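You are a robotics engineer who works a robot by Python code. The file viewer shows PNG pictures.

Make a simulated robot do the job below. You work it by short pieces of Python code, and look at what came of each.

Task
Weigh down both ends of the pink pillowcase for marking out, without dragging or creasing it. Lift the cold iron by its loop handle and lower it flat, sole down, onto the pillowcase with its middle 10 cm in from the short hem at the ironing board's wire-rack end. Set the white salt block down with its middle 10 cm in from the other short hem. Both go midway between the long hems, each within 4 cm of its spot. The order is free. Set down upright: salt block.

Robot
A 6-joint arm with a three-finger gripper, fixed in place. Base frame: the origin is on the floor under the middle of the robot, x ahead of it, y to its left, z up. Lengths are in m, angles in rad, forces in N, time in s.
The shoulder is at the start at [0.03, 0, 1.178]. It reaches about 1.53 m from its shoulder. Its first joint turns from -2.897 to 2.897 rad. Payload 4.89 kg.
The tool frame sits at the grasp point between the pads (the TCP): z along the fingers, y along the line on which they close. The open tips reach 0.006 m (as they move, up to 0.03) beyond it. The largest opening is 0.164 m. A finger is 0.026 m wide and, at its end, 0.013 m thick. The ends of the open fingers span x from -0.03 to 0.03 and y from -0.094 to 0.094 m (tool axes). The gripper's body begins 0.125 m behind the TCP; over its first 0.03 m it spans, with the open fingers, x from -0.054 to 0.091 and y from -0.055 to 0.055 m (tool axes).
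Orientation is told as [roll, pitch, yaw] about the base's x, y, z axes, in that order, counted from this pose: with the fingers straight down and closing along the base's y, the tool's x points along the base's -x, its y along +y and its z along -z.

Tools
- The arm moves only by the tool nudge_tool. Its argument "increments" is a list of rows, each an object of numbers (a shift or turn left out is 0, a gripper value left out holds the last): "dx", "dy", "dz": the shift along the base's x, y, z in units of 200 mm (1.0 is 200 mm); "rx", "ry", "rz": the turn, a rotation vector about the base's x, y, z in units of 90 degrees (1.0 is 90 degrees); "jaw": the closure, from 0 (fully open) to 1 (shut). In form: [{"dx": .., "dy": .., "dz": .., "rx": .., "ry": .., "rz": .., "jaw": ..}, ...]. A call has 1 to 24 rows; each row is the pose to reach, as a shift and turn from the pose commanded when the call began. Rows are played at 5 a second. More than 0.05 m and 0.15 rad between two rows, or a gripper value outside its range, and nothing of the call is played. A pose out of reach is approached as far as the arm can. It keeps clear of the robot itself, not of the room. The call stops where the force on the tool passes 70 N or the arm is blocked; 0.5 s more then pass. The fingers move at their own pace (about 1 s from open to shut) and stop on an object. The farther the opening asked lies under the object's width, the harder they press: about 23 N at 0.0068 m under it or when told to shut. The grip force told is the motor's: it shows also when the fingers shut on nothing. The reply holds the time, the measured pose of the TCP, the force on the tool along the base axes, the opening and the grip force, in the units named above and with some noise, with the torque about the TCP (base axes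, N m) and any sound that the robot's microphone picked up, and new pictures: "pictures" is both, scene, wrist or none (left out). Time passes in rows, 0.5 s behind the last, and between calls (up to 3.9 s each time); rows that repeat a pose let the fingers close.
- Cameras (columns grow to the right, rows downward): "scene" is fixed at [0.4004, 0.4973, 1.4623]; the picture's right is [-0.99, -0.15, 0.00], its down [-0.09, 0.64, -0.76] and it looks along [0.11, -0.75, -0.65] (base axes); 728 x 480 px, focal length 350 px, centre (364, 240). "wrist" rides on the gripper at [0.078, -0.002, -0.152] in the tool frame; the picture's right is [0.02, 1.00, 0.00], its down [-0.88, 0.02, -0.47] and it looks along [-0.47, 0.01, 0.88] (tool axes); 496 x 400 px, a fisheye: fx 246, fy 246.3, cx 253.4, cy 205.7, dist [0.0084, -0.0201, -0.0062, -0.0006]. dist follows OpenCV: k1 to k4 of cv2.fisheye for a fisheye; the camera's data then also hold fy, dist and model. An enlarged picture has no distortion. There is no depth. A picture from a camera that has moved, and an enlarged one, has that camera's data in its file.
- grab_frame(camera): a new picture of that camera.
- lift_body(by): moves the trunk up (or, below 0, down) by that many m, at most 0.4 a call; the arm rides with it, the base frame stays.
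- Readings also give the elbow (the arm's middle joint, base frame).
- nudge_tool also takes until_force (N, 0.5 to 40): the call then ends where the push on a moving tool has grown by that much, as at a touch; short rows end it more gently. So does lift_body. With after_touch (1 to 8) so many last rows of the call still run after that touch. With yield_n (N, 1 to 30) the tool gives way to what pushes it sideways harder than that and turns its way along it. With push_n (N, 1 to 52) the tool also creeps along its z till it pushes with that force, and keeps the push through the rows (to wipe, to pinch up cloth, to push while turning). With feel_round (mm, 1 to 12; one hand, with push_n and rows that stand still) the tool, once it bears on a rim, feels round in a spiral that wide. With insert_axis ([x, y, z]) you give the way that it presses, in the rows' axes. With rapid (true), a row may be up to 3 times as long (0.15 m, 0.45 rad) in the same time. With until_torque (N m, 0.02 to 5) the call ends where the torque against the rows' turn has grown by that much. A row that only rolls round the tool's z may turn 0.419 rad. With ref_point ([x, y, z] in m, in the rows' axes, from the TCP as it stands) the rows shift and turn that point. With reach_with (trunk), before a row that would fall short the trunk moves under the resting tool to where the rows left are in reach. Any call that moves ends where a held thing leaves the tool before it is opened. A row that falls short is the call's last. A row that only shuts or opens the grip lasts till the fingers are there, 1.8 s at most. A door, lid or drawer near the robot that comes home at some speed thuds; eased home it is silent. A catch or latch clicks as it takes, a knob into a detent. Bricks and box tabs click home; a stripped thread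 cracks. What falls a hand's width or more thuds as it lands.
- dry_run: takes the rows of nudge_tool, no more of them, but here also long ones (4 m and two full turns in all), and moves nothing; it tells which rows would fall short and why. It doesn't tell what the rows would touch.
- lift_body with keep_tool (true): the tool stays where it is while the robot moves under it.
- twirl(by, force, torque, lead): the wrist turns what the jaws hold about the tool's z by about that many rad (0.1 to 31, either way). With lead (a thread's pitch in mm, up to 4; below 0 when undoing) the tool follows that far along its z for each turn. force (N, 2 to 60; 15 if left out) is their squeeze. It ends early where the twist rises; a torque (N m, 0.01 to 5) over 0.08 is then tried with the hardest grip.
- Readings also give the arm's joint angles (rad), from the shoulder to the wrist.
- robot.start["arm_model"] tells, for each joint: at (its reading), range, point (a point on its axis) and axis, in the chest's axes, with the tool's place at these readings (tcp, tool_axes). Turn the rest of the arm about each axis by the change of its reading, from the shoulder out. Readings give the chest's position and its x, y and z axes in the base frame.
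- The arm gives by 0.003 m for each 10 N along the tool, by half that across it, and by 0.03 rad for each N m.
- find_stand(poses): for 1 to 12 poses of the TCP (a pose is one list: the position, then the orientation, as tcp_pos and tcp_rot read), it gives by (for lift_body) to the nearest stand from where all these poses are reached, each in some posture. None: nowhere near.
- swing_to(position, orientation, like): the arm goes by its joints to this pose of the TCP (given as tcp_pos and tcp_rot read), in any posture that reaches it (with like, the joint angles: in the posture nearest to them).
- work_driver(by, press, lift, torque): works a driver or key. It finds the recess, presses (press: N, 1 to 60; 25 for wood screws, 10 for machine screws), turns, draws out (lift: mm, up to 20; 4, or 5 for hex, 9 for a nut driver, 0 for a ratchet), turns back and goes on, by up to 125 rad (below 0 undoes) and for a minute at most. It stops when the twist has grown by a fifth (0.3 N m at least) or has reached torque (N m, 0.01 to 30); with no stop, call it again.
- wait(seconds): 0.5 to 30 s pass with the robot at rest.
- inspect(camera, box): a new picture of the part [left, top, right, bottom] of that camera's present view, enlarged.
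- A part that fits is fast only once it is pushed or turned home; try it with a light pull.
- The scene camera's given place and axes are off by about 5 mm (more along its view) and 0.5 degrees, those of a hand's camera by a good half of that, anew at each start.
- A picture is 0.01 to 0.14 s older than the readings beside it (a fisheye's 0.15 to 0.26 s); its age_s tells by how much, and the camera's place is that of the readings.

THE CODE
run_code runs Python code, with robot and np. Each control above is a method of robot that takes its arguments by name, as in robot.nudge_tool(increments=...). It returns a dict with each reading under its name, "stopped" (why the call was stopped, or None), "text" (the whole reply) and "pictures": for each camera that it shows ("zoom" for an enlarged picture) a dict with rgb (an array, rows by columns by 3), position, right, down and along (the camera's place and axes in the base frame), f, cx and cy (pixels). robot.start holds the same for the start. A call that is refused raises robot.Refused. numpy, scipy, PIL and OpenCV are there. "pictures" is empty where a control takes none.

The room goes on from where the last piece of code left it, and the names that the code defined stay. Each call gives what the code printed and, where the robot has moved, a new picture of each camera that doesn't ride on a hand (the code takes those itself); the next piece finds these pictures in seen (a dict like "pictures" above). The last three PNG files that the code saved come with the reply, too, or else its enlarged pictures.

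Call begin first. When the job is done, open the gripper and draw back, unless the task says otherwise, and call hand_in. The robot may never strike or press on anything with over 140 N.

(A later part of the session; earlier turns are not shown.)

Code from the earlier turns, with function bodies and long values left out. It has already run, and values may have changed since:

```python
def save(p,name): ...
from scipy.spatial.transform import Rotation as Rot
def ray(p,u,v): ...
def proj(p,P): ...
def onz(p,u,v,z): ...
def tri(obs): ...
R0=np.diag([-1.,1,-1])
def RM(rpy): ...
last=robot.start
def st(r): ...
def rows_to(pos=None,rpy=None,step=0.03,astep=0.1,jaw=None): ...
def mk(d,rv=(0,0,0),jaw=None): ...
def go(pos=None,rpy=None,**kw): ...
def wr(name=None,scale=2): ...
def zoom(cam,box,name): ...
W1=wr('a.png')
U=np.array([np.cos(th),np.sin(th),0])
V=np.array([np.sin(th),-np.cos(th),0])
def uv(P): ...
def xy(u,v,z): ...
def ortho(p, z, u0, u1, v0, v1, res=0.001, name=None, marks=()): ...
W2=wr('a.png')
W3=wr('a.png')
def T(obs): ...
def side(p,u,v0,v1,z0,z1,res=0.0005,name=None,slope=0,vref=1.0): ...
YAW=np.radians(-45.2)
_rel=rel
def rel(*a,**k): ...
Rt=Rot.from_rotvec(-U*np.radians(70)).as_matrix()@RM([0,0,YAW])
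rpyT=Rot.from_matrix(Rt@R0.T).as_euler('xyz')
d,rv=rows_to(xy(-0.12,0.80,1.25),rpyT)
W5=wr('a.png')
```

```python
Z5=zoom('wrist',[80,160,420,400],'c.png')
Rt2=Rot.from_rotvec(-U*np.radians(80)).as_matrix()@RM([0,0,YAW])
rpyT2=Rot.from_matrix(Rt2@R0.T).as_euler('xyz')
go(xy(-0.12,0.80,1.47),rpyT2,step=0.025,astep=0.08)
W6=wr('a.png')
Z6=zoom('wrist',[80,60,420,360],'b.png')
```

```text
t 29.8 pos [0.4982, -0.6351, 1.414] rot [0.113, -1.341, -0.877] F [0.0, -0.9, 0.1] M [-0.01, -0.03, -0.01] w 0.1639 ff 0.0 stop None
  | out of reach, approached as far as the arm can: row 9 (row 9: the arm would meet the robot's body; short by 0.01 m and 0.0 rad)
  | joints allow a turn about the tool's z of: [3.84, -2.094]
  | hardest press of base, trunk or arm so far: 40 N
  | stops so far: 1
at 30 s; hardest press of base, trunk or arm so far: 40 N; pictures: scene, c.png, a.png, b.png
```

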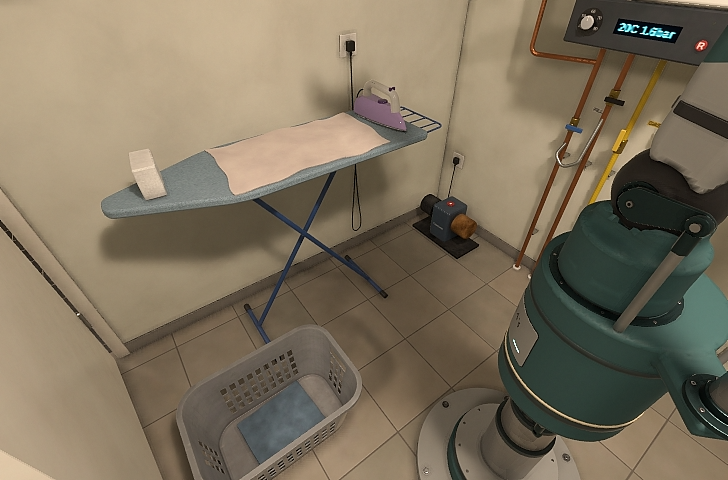

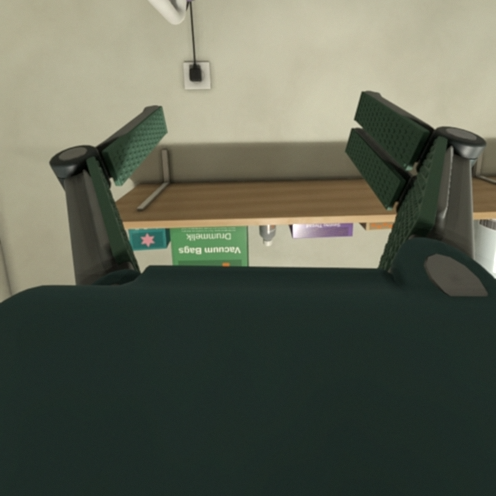

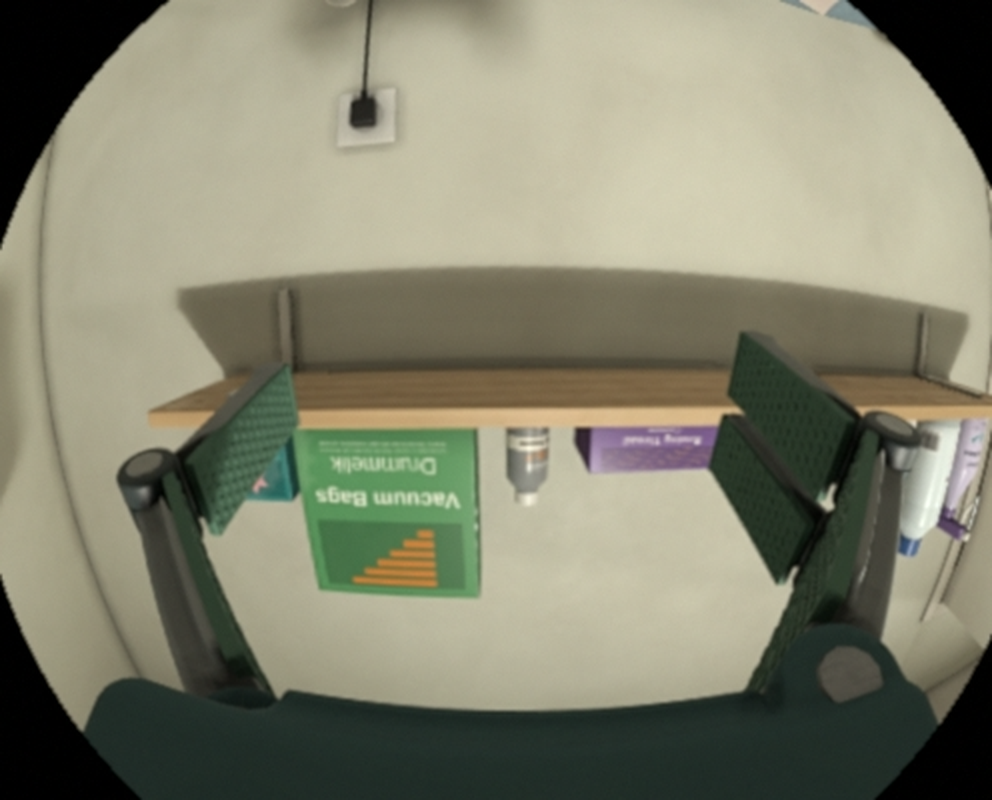

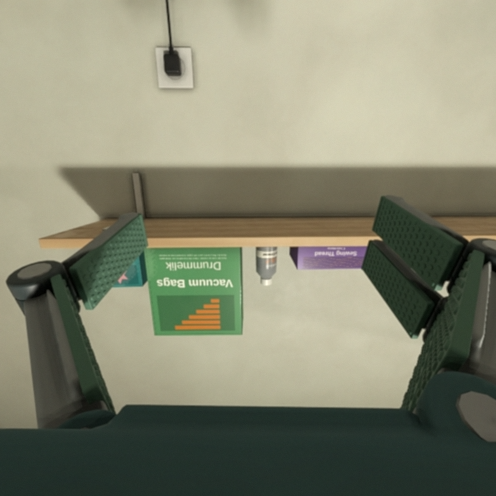

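```python
def line_vz(obs):
    # line parallel to board axis Ub; returns point at which two rays cross in the (v,z) plane
    A=[];b=[]
    Vb=np.array([np.cos(YAW),np.sin(YAW),0])
    for p,u,v in obs:
        o,d=ray(p,u,v);o2=np.array([o@Vb,o[2]]);d2=np.array([d@Vb,d[2]]);n=np.array([-d2[1],d2[0]]);A.append(n);b.append(n@o2)
    return np.linalg.lstsq(np.array(A),np.array(b),rcond=None)[0]
print('front lower',line_vz([(W5,250,623/2),(W6,250,407/2)]))
print('front upper',line_vz([(W5,250,636/2),(W6,250,426/2)]))
print('back lower',line_vz([(W5,250,543/2),(W6,250,370/2)]))
print('socket',T([(W5,367/2,292/2),(W6,367/2,117/2)]))
print('bracket low',T([(W5,295/2,463/2),(W6,284/2,290/2)]))
print('bracket2 low',T([(W5,912/2,500/2),(W6,920/2,376/2)]))
Vb=np.array([np.cos(YAW),np.sin(YAW),0])
print('bump tcp',np.array([0.6501,-0.8072,0])@Vb,'iron grasp',xy(-0.3075,1.062,0)@Vb, 'earlier',np.array([0.7103,-0.746,0])@Vb)
for u,v in [(149,410),(990,398)]:
    print(uv(onz(W6,u/2,v/2,1.53)))
```

```text
front lower [1.0909 1.4903]
front upper [1.0953 1.5105]
back lower [1.3331 1.499 ]
socket (array([-0.3212,  1.33  ,  1.1183]), [0.0002, 0.0002])
bracket low (array([-0.4503,  1.3236,  1.3709]), [0.0003, 0.0003])
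bracket2 low (array([0.7105, 1.3586, 1.4987]), [0.0049, 0.0049])
bump tcp 1.0308481984296127 iron grasp 1.0706549415029576 earlier 1.029841448793386
[-0.6746  1.2331  1.53  ]
[0.9657 1.318  1.53  ]
at 30 s; hardest press of base, trunk or arm so far: 40 N; pictures: none, as the robot has not moved
```

```python
go(xy(-0.12,0.80,1.22),rpyT,step=0.025,astep=0.08,quiet=True)
go(xy(-0.15,0.72,1.13),[0,0,YAW],step=0.02,astep=0.08,jaw=0.5)
go(xy(-0.3075,0.85,1.09),[0,0,YAW],step=0.025)
go(xy(-0.3075,1.062,1.085),[0,0,YAW],step=0.02,hold=3)
print(uv(last['tcp_pos']))
W7=wr('a.png')
Z7=zoom('wrist',[130,40,370,280],'b.png')
ortho(Z7,1.012,-0.40,-0.2,0.90,1.2,res=0.0004,name='c.png',marks=[tuple(uv(last['tcp_pos'])[:2])]);
```

```text
t 35.5 pos [0.4185, -0.6043, 1.1325] rot [-0.008, -0.001, -0.789] F [-0.1, -0.2, 0.0] M [-0.02, -0.02, 0.0] w 0.0822 ff 0.1 stop None
  | joints allow a turn about the tool's z of: [3.142, -2.793]
  | hardest press of base, trunk or arm so far: 40 N
  | stops so far: 1
t 37.8 pos [0.4051, -0.8072, 1.0865] rot [0.01, 0.005, -0.787] F [0.3, 0.1, -0.5] M [-0.03, -0.02, -0.02] w 0.0822 ff 0.1 stop None
  | joints allow a turn about the tool's z of: [3.316, -2.618]
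  | hardest press of base, trunk or arm so far: 40 N
  | stops so far: 1
t 40.6 pos [0.5584, -0.953, 1.0873] rot [-0.008, -0.001, -0.788] F [-0.2, 0.2, -0.7] M [-0.02, -0.02, -0.01] w 0.0822 ff 0.0 stop None
  | mean force: [0.26, -0.3, -0.14]
  | joints allow a turn about the tool's z of: [3.142, -2.618]
  | hardest press of base, trunk or arm so far: 40 N
  | stops so far: 1
[-0.3069  1.0611  1.0873]
at 41 s; hardest press of base, trunk or arm so far: 40 N; pictures: scene, a.png, b.png, c.png
```

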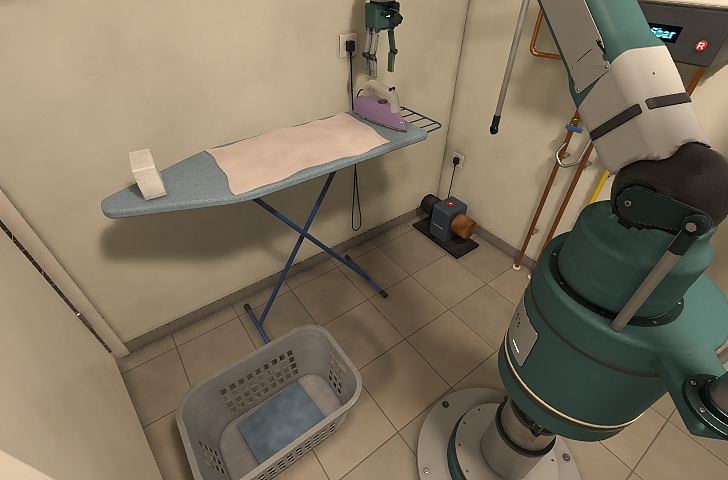

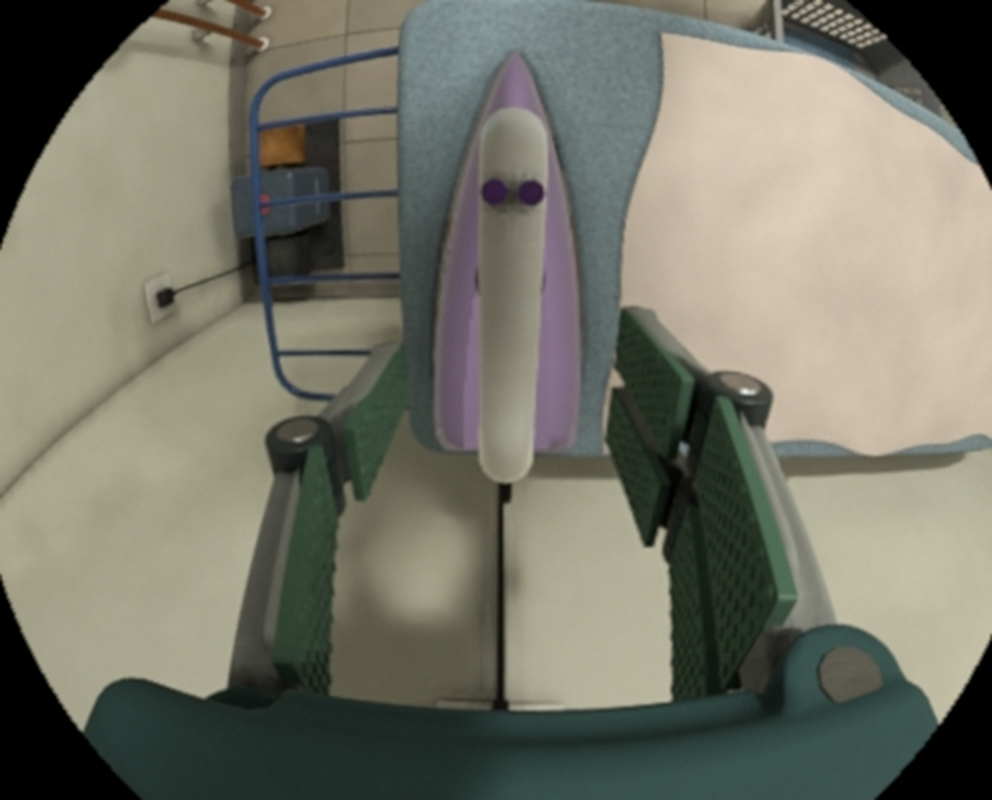

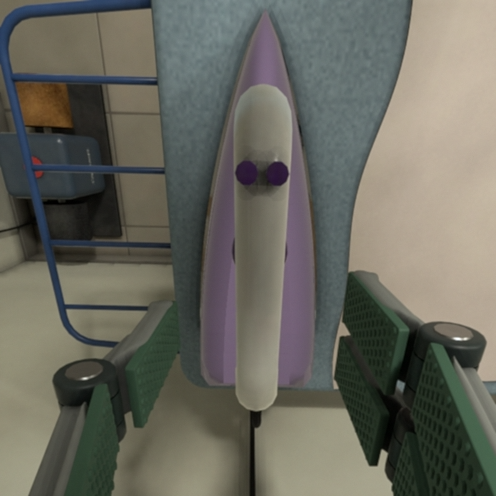

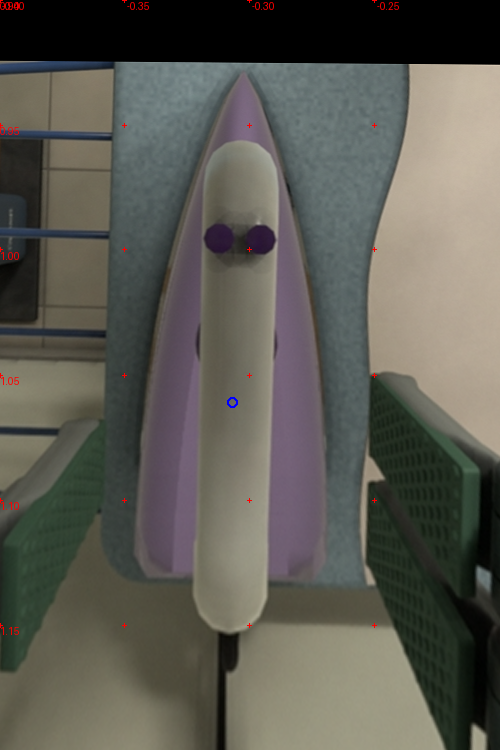

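```python
go(xy(-0.306,1.063,1.014),[0,0,YAW],step=0.01,hold=3,until_force=5)
print(uv(last['tcp_pos']))
W8=wr('a.png')
zoom('scene',[330,50,440,140],'b.png');
```

```text
t 44.3 pos [0.5617, -0.9553, 1.0131] rot [0.005, 0.001, -0.789] F [0.2, 0.0, -0.2] M [0.0, 0.01, -0.01] w 0.0822 ff 0.1 stop None
  | mean force: [0.05, -0.05, -0.58]
  | joints allow a turn about the tool's z of: [3.142, -2.618]
  | hardest press of base, trunk or arm so far: 40 N
  | stops so far: 1
[-0.3063  1.065   1.0131]
at 44 s; hardest press of base, trunk or arm so far: 40 N; pictures: scene, a.png, b.png
```

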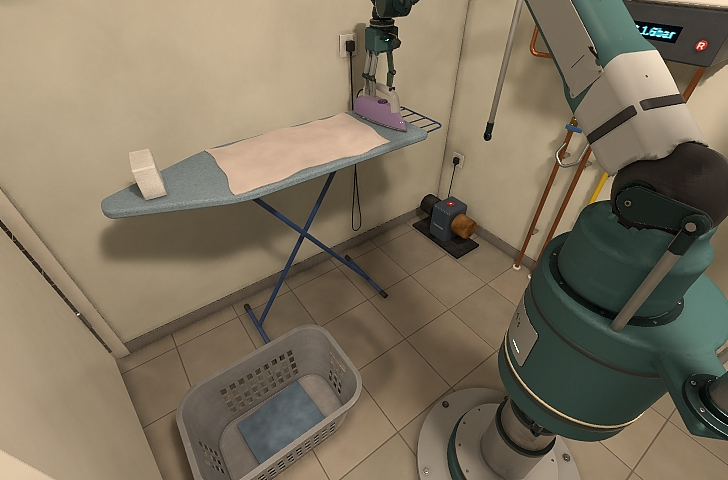

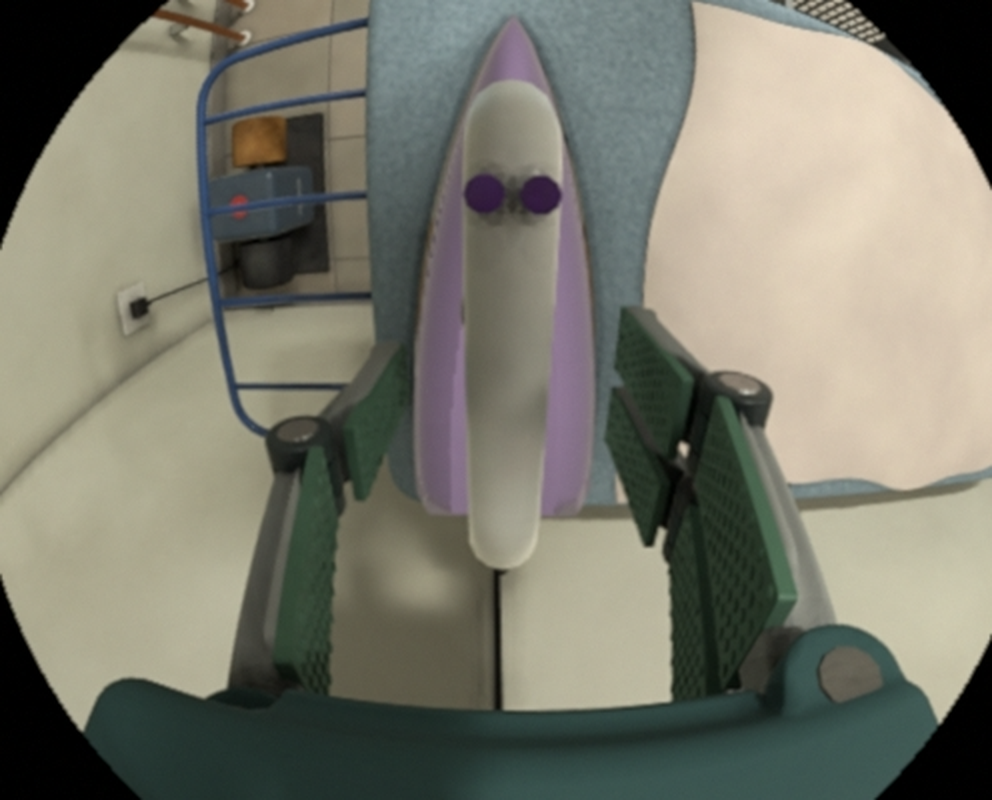

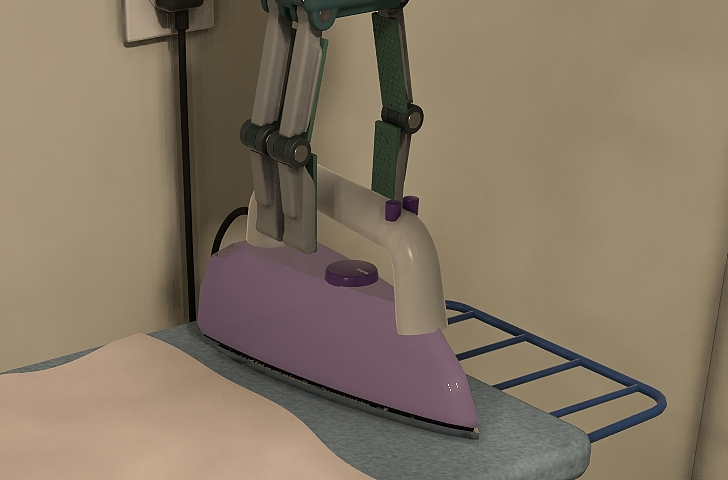

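```python
def jaw(j,n=3):
    global last
    last=robot.nudge_tool(increments=[{'jaw':j}]*n); st(last); return last
jaw(0.72,2)
jaw(1.0,4)
W9=wr('a.png'); P9=dict(last)
zoom('scene',[330,50,440,140],'b.png');
```

```text
t 45.5 pos [0.5617, -0.9552, 1.0131] rot [0.005, 0.001, -0.789] F [1.0, 0.6, 0.4] M [0.0, 0.0, -0.05] w 0.0466 ff 0.2 stop None
  | mean force: [0.16, -0.18, -0.23]
  | joints allow a turn about the tool's z of: [3.142, -2.618]
  | hardest press of base, trunk or arm so far: 40 N
  | stops so far: 1
t 46.9 pos [0.5603, -0.9553, 1.0142] rot [0.002, -0.001, -0.788] F [-0.4, -3.8, -0.1] M [-0.22, -0.21, 0.01] w 0.0288 ff 22.5 stop None
  | mean force: [-0.94, -2.52, 0.2]
  | joints allow a turn about the tool's z of: [3.142, -2.618]
  | hardest press of base, trunk or arm so far: 40 N
  | stops so far: 1
at 47 s; hardest press of base, trunk or arm so far: 40 N; pictures: scene, a.png, b.png
```

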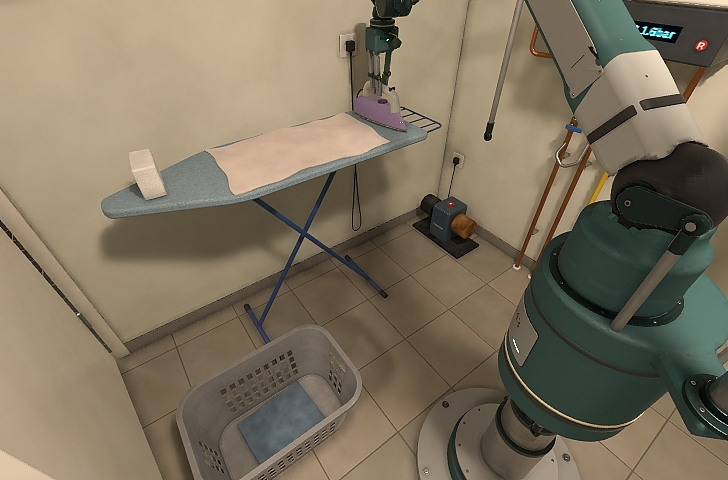

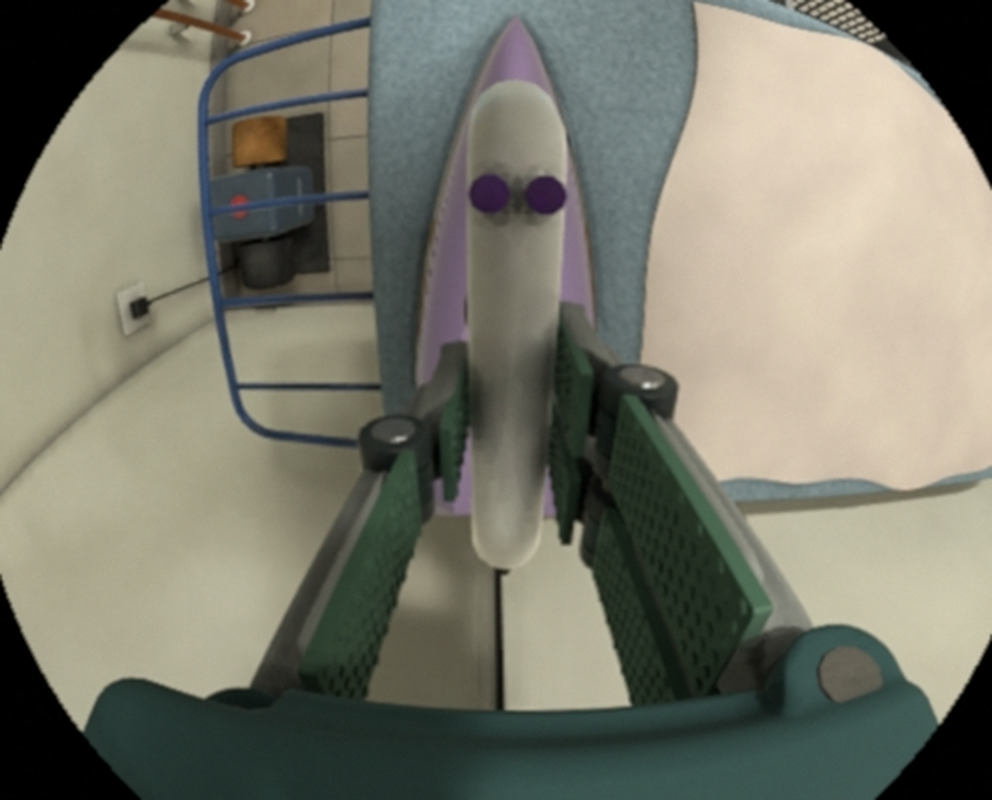

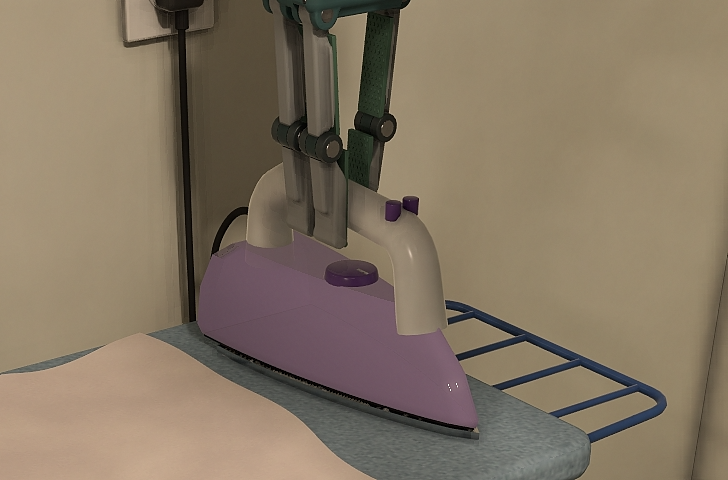

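```python
rel([0,0,0.015],step=0.003,hold=4)
W10=wr('a.png')
zoom('scene',[330,50,440,140],'b.png');
M=np.array(last['moment']);print('M about U',M@U,'about V',M@V)
```

```text
t 48.8 pos [0.5616, -0.9556, 1.0271] rot [0.003, -0.005, -0.789] F [-0.5, 0.5, -12.8] M [-0.12, -0.13, -0.03] w 0.0288 ff 22.3 stop None
  | mean force: [0.08, -0.03, -12.85]
  | joints allow a turn about the tool's z of: [3.142, -2.618]
  | hardest press of base, trunk or arm so far: 40 N
  | stops so far: 1
M about U -0.17690121731484787 about V 0.002441170318713514
at 49 s; hardest press of base, trunk or arm so far: 40 N; pictures: scene, a.png, b.png
```

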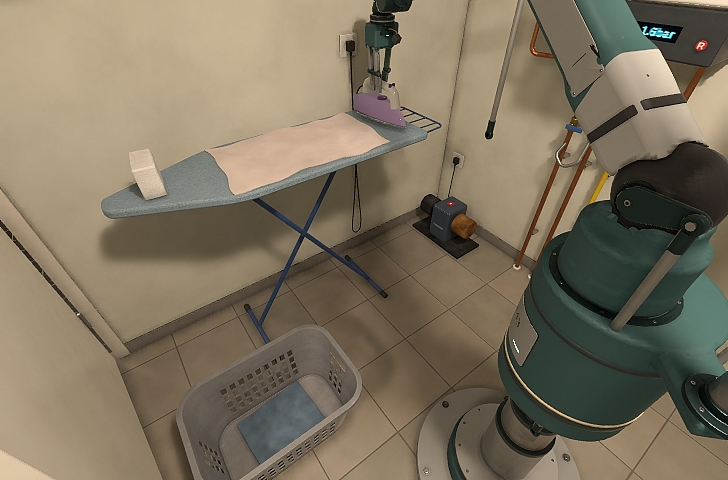

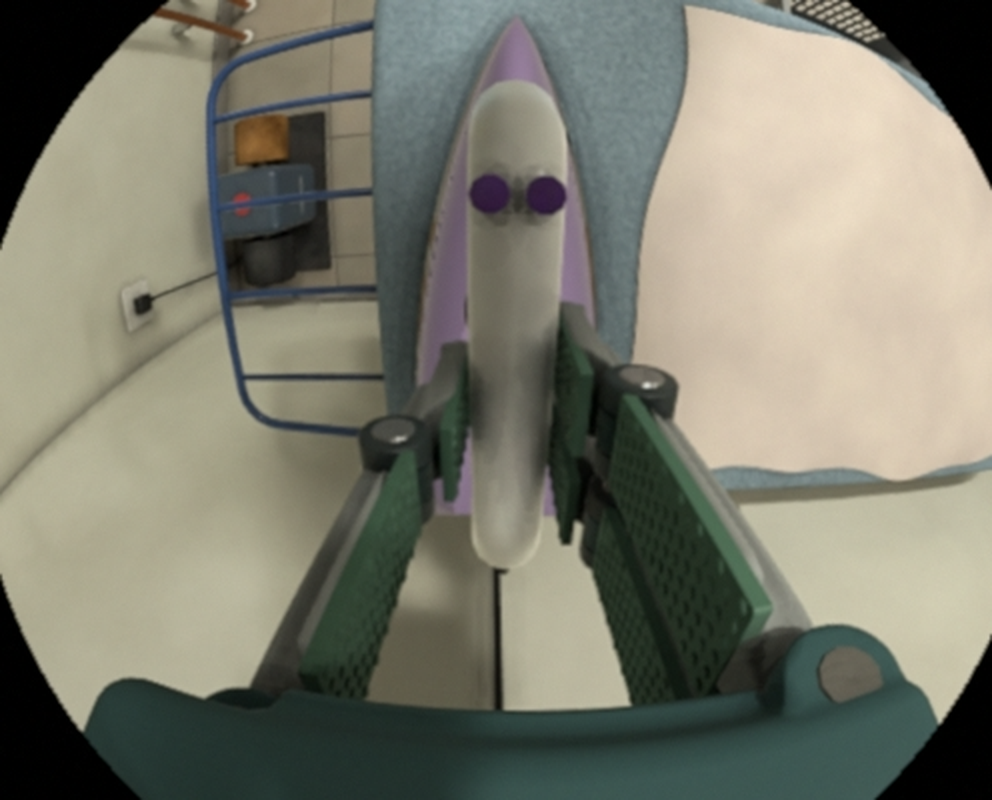

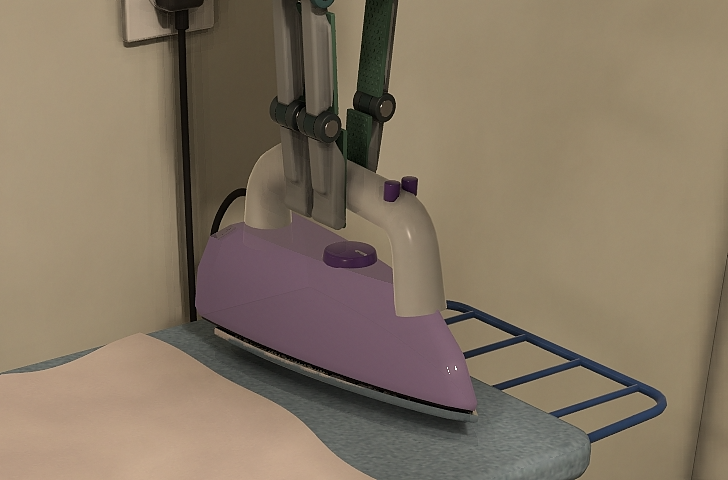

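```python
rel([0,0,0.025],step=0.006,hold=2)
for nm,p in (('W1',W1),('W2',W2),('W3',W3)):
    im=ortho(p,0.885,-0.35,0.5,0.8,1.3,name=nm+'.png',marks=[(-0.12,1.042),(0.28,1.054)]).astype(int)
    m=((im[...,0]-im[...,2])>12)&(im[...,0]>im[...,1]+3)&(im[...,0]>110)
    from scipy import ndimage as ni
    m=ni.binary_opening(m,iterations=2);L,n=ni.label(m);m=L==L[240,400]
    m=ni.binary_fill_holes(m)
    print(nm)
    for u in (-0.18,-0.15,-0.12,-0.09,-0.05,0.0,0.1,0.2,0.25,0.28,0.32,0.35):
        c=np.where(m[:,int((u+0.35)*1000)])[0]
        if len(c):print('  u',u,'v',0.8+c.min()/1000,0.8+c.max()/1000,'mid',round(0.8+(c.min()+c.max())/2000,4))
    for v in (0.9,0.95,1.0,1.045,1.1,1.15,1.19):
        c=np.where(m[int((v-0.8)*1000)])[0]
        if len(c):print('  v',v,'u',round(-0.35+c.min()/1000,3),round(-0.35+c.max()/1000,3))
```

```text
t 50.9 pos [0.5614, -0.9572, 1.0529] rot [0.003, -0.005, -0.789] F [1.3, -0.7, -12.5] M [-0.07, -0.12, -0.01] w 0.0288 ff 23.1 stop None
  | mean force: [0.04, -0.09, -12.95]
  | joints allow a turn about the tool's z of: [3.142, -2.618]
  | hardest press of base, trunk or arm so far: 40 N
  | stops so far: 1
W1
  u -0.18 v 0.874 1.211 mid 1.0425
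  u -0.15 v 0.874 1.203 mid 1.0385
  u -0.12 v 0.872 1.201 mid 1.0365
  u -0.09 v 0.865 1.207 mid 1.036
  u -0.05 v 0.8620000000000001 1.208 mid 1.035
  u 0.0 v 0.875 1.21 mid 1.0425
  u 0.1 v 0.885 1.238 mid 1.0615
  u 0.2 v 0.887 1.22 mid 1.0535
  u 0.25 v 0.876 1.216 mid 1.046
  u 0.28 v 0.877 1.211 mid 1.044
  u 0.32 v 0.881 1.212 mid 1.0465
  u 0.35 v 0.88 1.223 mid 1.0515
  v 0.9 u -0.196 0.398
  v 0.95 u -0.203 0.39
  v 1.0 u -0.218 0.376
  v 1.045 u -0.141 0.373
  v 1.1 u -0.143 0.371
  v 1.15 u -0.188 0.364
  v 1.19 u -0.225 0.365
W2
  u -0.18 v 0.873 1.207 mid 1.04
  u -0.15 v 0.873 1.199 mid 1.036
  u -0.12 v 0.871 1.199 mid 1.035
  u -0.09 v 0.8640000000000001 1.205 mid 1.0345
  u -0.05 v 0.8620000000000001 1.206 mid 1.034
  u 0.0 v 0.875 1.129 mid 1.002
  u 0.1 v 0.886 1.066 mid 0.976
  u 0.2 v 0.885 1.119 mid 1.002
  u 0.25 v 0.875 1.124 mid 0.9995
  u 0.28 v 0.878 1.143 mid 1.0105
  u 0.32 v 0.88 1.1520000000000001 mid 1.016
  u 0.35 v 0.879 1.15 mid 1.0145
  v 0.9 u -0.2 0.391
  v 0.95 u -0.207 0.382
  v 1.0 u -0.222 0.369
  v 1.045 u -0.227 0.365
  v 1.1 u -0.226 0.363
  v 1.15 u -0.231 0.353
  v 1.19 u -0.232 -0.02
W3
  u -0.18 v 0.872 1.206 mid 1.039
  u -0.15 v 0.872 1.198 mid 1.035
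  u -0.12 v 0.8 1.1960000000000002 mid 0.998
  u -0.09 v 0.8 1.202 mid 1.001
  u -0.05 v 0.8570000000000001 1.2040000000000002 mid 1.0305
  u 0.0 v 0.873 1.206 mid 1.0395
  u 0.1 v 0.883 1.227 mid 1.055
  v 0.9 u -0.198 0.171
  v 0.95 u -0.205 0.161
  v 1.0 u -0.22 0.156
  v 1.045 u -0.225 0.155
  v 1.1 u -0.224 0.16
  v 1.15 u -0.228 0.169
  v 1.19 u -0.228 0.179
at 51 s; hardest press of base, trunk or arm so far: 40 N; pictures: scene, W1.png, W2.png, W3.png
```

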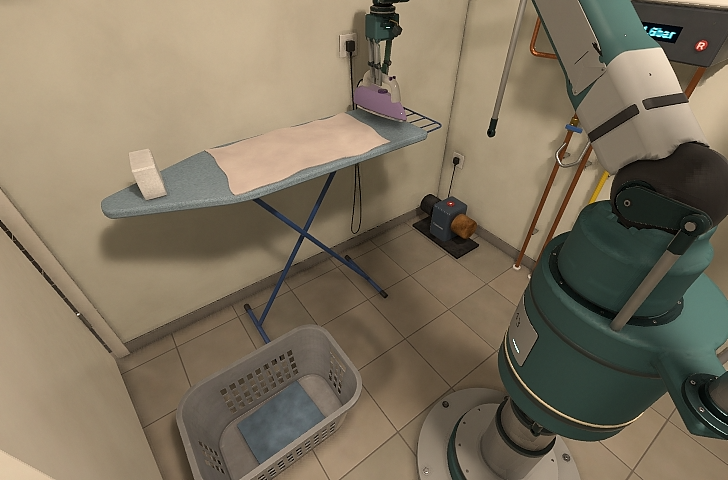

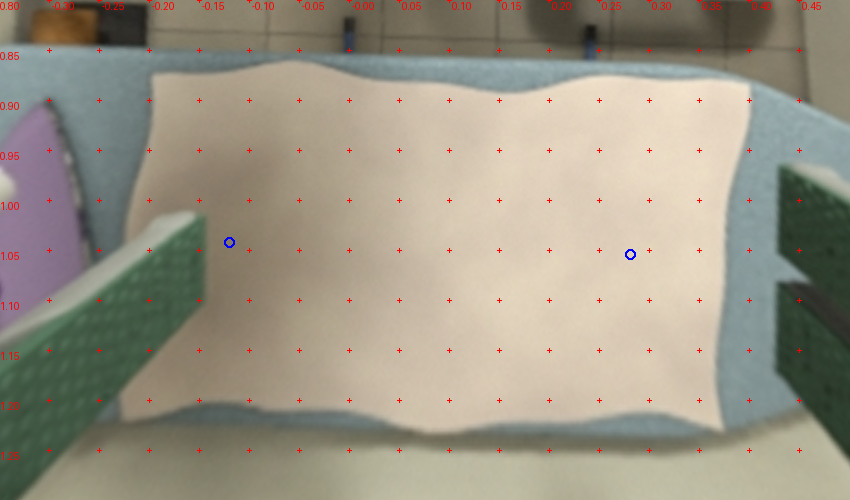

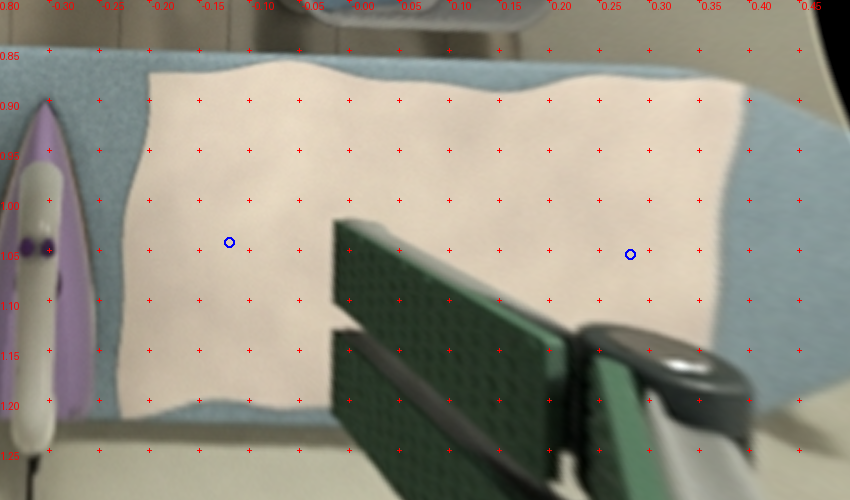

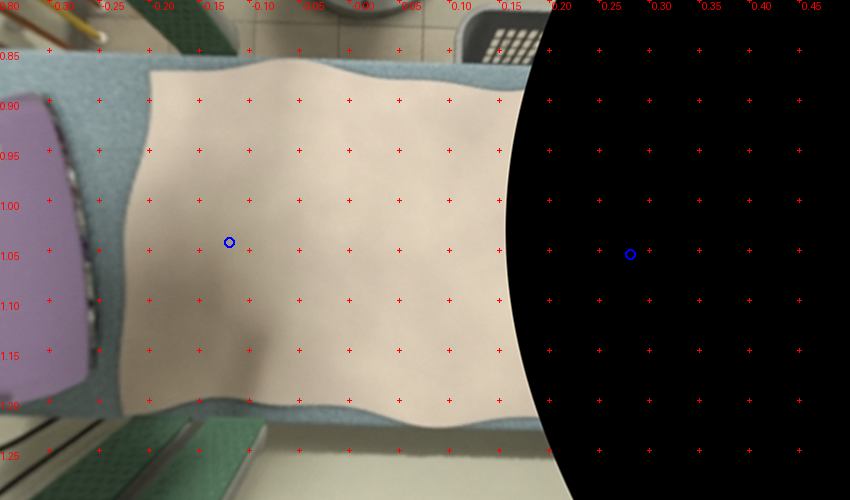

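```python
go(xy(-0.121,1.064,1.053),[0,0,YAW],step=0.01,hold=3)
print(uv(last['tcp_pos']))
W11=wr('a.png')
zoom('scene',[280,40,440,240],'b.png');
zoom('scene',[290,55,410,150],'c.png');
```

```text
t 56.7 pos [0.6869, -0.8189, 1.053] rot [0.0, 0.003, -0.791] F [1.1, -0.2, -12.6] M [-0.14, -0.16, 0.01] w 0.0288 ff 22.8 stop None
  | mean force: [0.2, 0.06, -12.7]
  | joints allow a turn about the tool's z of: [2.967, -2.793]
  | hardest press of base, trunk or arm so far: 40 N
  | stops so far: 1
[-0.1212  1.062   1.053 ]
at 57 s; hardest press of base, trunk or arm so far: 40 N; pictures: scene, a.png, b.png, c.png
```

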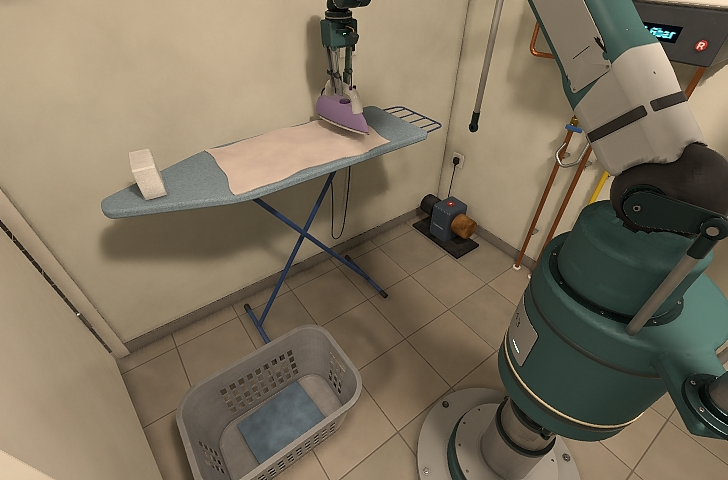

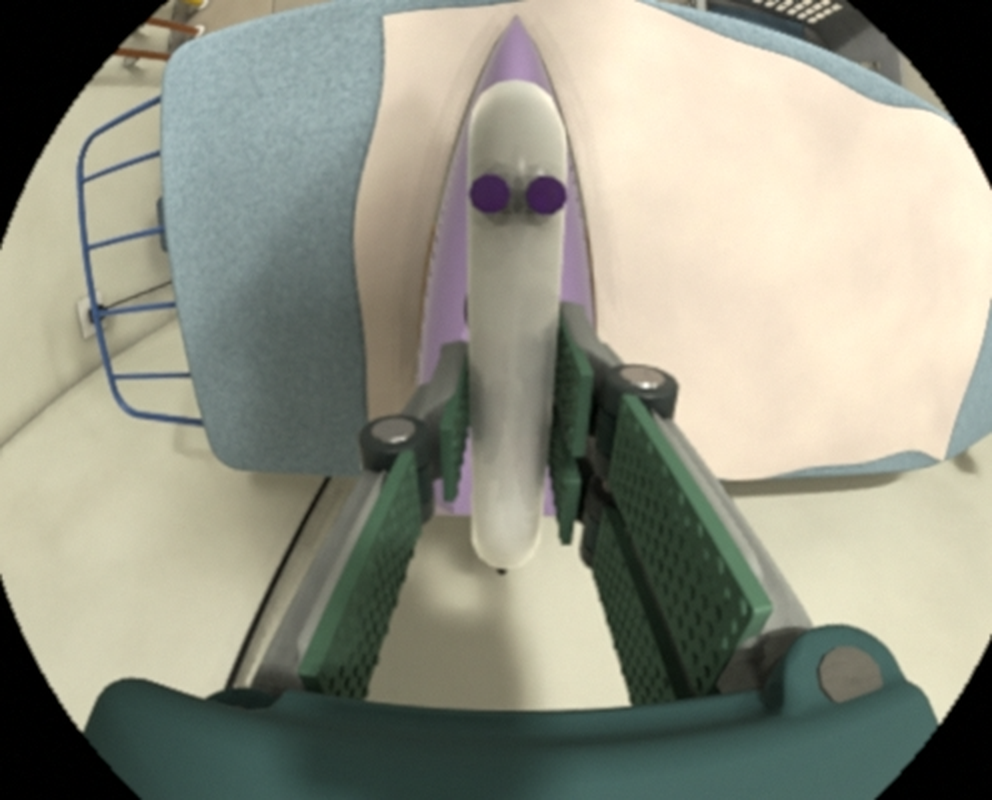

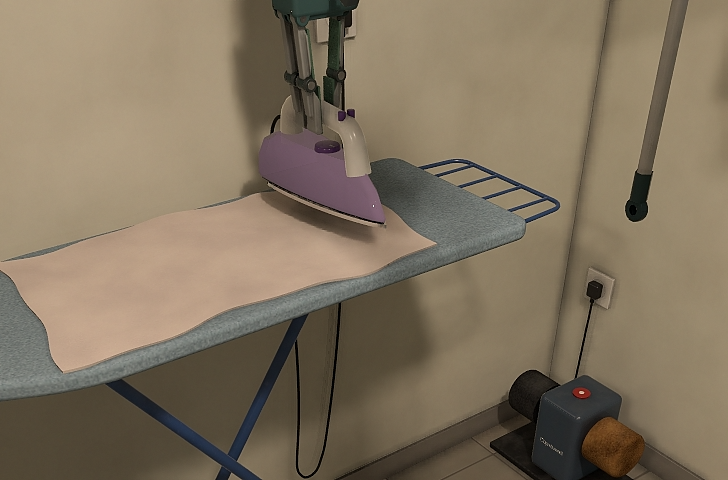

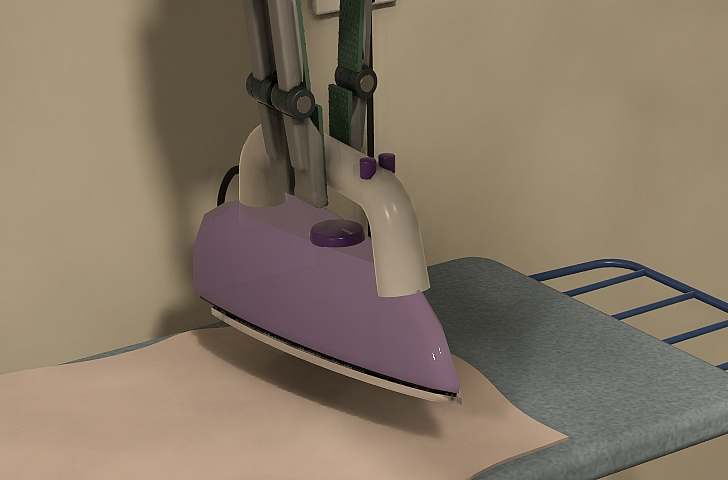

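```python
go(xy(-0.121,1.064,1.028),[0.002,-0.001,YAW],step=0.005,hold=2)
rel([0,0,-0.02],step=0.001,hold=0,until_force=7,allow=True)
last=robot.wait(seconds=0.5); st(last)
print(uv(last['tcp_pos']))
zoom('scene',[290,65,410,160],'c.png');
```

```text
t 58.5 pos [0.6892, -0.8201, 1.0292] rot [0.001, 0.003, -0.791] F [-0.1, -0.4, -13.5] M [-0.09, -0.12, 0.0] w 0.0288 ff 23.2 stop None
  | mean force: [-0.12, -0.08, -13.09]
  | joints allow a turn about the tool's z of: [2.967, -2.793]
  | hardest press of base, trunk or arm so far: 40 N
  | stops so far: 1
t 62.2 pos [0.6894, -0.8206, 1.0143] rot [0.0, 0.003, -0.791] F [0.6, 0.4, -10.6] M [-0.12, -0.11, -0.01] w 0.0288 ff 22.0 stop stopped in row 16: the force on the tool changed by as much as was asked; the commanded pose now lies on the row's line, as far along as the tool got
  | joints allow a turn about the tool's z of: [2.967, -2.793]
  | hardest press of base, trunk or arm so far: 40 N
  | stops so far: 1
  | stopped in row 16: the force on the tool changed by as much as was asked; the commanded pose now lies on the row's line, as far along as the tool got
t 62.7 pos [0.6895, -0.8202, 1.0143] rot [-0.002, 0.001, -0.791] F [0.6, -0.8, -11.9] M [-0.19, -0.09, 0.01] w 0.0288 ff 22.8 stop None
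  | mean force: [-0.17, -0.08, -11.18]
  | hardest press of base, trunk or arm so far: 40 N
  | stops so far: 1
[-0.1203  1.0647  1.0143]
at 63 s; hardest press of base, trunk or arm so far: 40 N; pictures: scene, c.png
```

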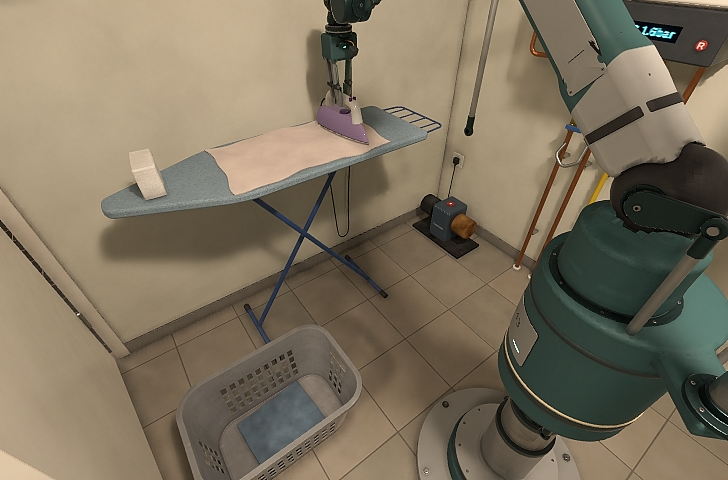

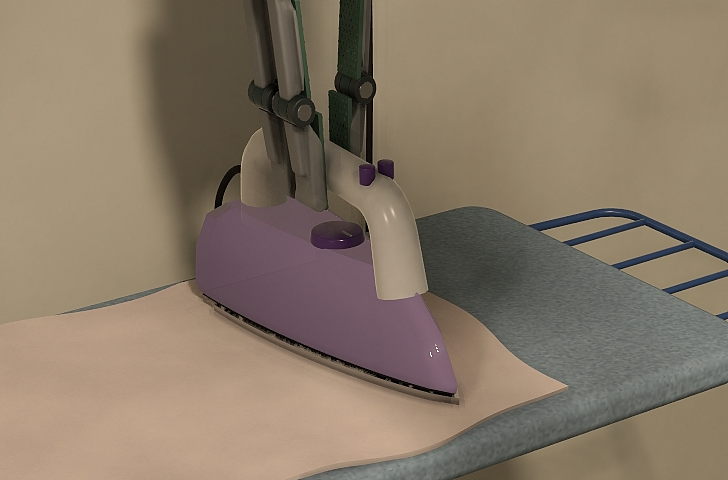

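```python
def meanF(s=0.6):
    global last
    last=robot.wait(seconds=s); return np.array(last['mean force'])
for i in range(6):
    rel([0,0,-0.0013],step=0.001,hold=2,quiet=True)
    F=np.array(last['mean force']);print(last['tcp_pos'],F,last['moment'])
    if F[2]>-2: break
print(meanF())
```

```text
[0.6895, -0.8186, 1.0133] [-0.2  -2.06 -8.76] [-0.26, -0.07, -0.03]
[0.6897, -0.8186, 1.0133] [ 0.28  0.77 -5.47] [-0.3, 0.04, -0.03]
[0.6897, -0.819, 1.0132] [-0.23  0.4  -3.46] [0.35, 0.0, 0.05]
[0.6892, -0.8187, 1.0131] [1.23 0.25 2.92] [0.34, 0.24, -0.01]
[0.04 0.71 2.87]
at 67 s; hardest press of base, trunk or arm so far: 40 N; pictures: scene
```

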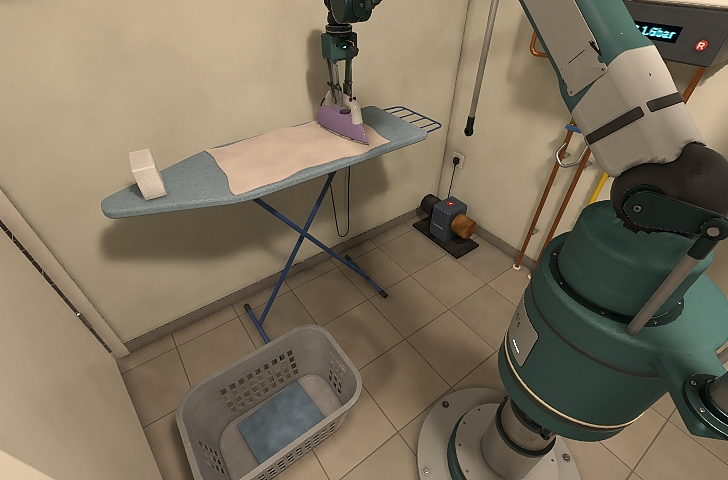

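```python
jaw(0.76,3)
jaw(0.5,3)
go(xy(uv(last['tcp_pos'])[0],uv(last['tcp_pos'])[1],1.088),step=0.012,hold=3)
W12=wr('a.png')
zoom('scene',[290,65,410,160],'c.png');
```

```text
t 69.5 pos [0.6895, -0.8204, 1.0141] rot [0.001, 0.005, -0.792] F [-0.5, -0.4, -0.1] M [0.02, 0.03, 0.0] w 0.0393 ff 0.1 stop None
  | mean force: [0.25, 0.08, -1.22]
  | joints allow a turn about the tool's z of: [2.967, -2.793]
  | hardest press of base, trunk or arm so far: 40 N
  | stops so far: 1
t 70.7 pos [0.6895, -0.8204, 1.0139] rot [0.001, 0.005, -0.792] F [-1.2, -0.6, 0.3] M [-0.01, 0.01, 0.0] w 0.0825 ff 0.0 stop None
  | mean force: [0.03, 0.09, -0.17]
  | joints allow a turn about the tool's z of: [2.967, -2.793]
  | hardest press of base, trunk or arm so far: 40 N
  | stops so far: 1
t 72.8 pos [0.6903, -0.8196, 1.0841] rot [0.001, 0.005, -0.792] F [-1.3, 0.2, -0.1] M [-0.02, 0.0, 0.0] w 0.0825 ff 0.1 stop None
  | mean force: [0.07, 0.22, 0.7]
  | joints allow a turn about the tool's z of: [2.967, -2.793]
  | hardest press of base, trunk or arm so far: 40 N
  | stops so far: 1
at 73 s; hardest press of base, trunk or arm so far: 40 N; pictures: scene, a.png, c.png
```

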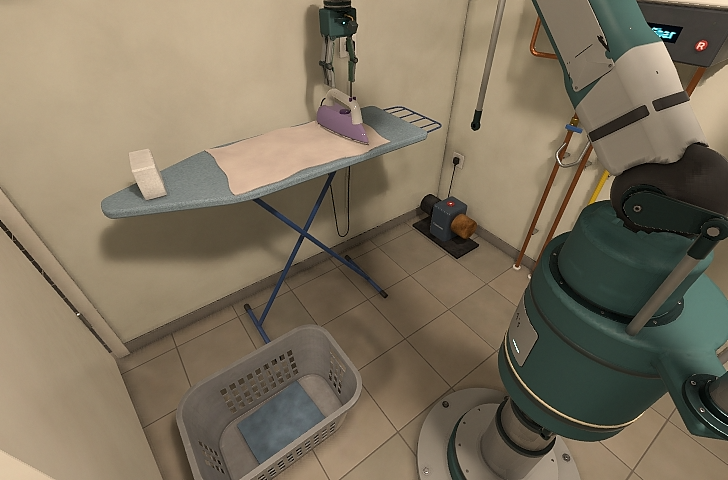

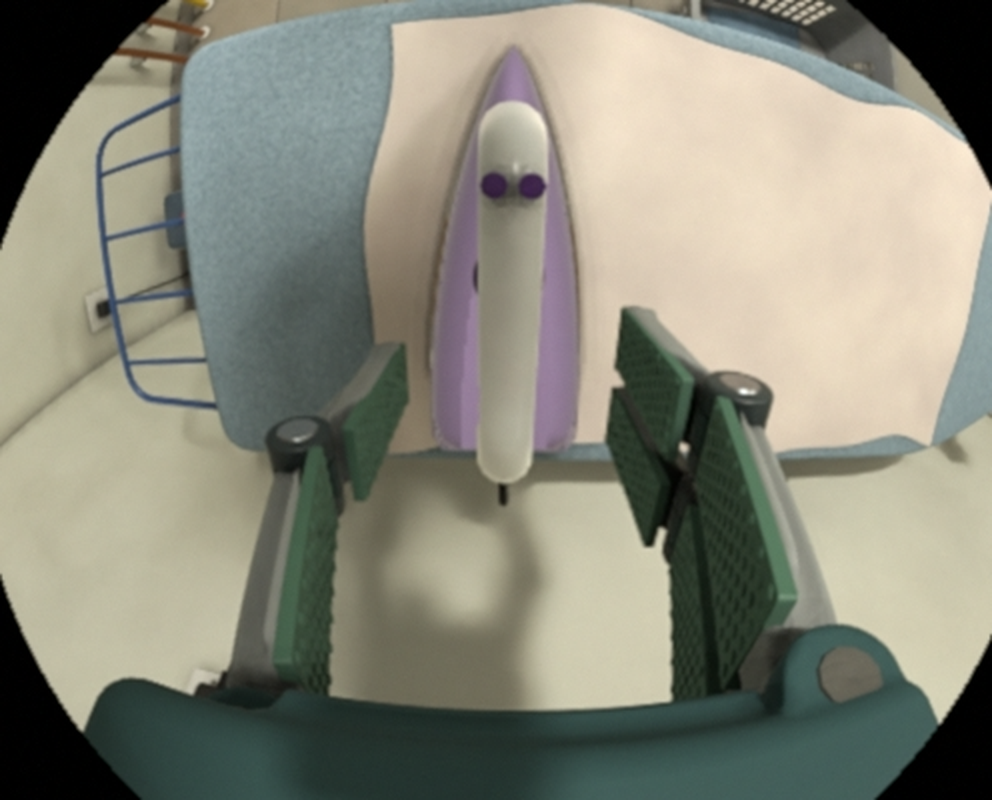

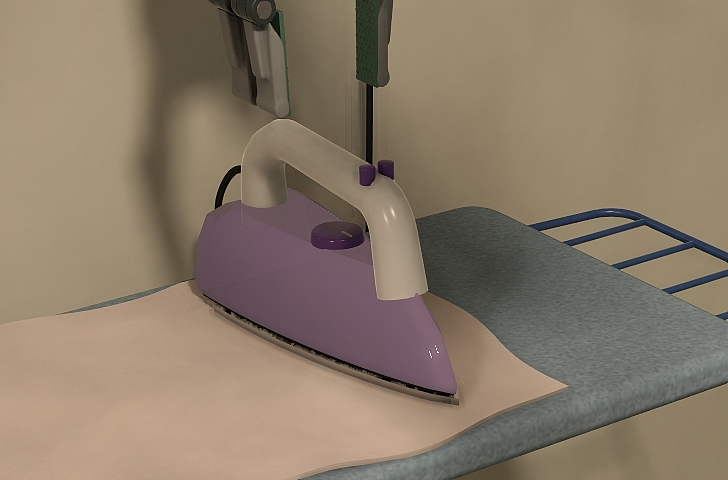

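```python
go(xy(0.05,1.0,1.088),[0,0,YAW],step=0.02,quiet=True)
go(xy(0.33,0.95,1.09),[0,0,YAW],step=0.025,hold=3,jaw=0.0)
W13=wr('a.png')
Z13=zoom('wrist',[280,100,480,300],'b.png')
Zs=zoom('scene',[95,135,205,215],'c.png');
```

```text
t 78.6 pos [0.9166, -0.4136, 1.0902] rot [0.0, 0.003, -0.788] F [0.0, -0.5, -0.9] M [-0.03, -0.03, -0.01] w 0.1637 ff 0.1 stop None
  | mean force: [0.04, 0.94, 0.09]
  | joints allow a turn about the tool's z of: [2.618, -3.316]
  | hardest press of base, trunk or arm so far: 40 N
  | stops so far: 1
at 79 s; hardest press of base, trunk or arm so far: 40 N; pictures: scene, a.png, b.png, c.png
```

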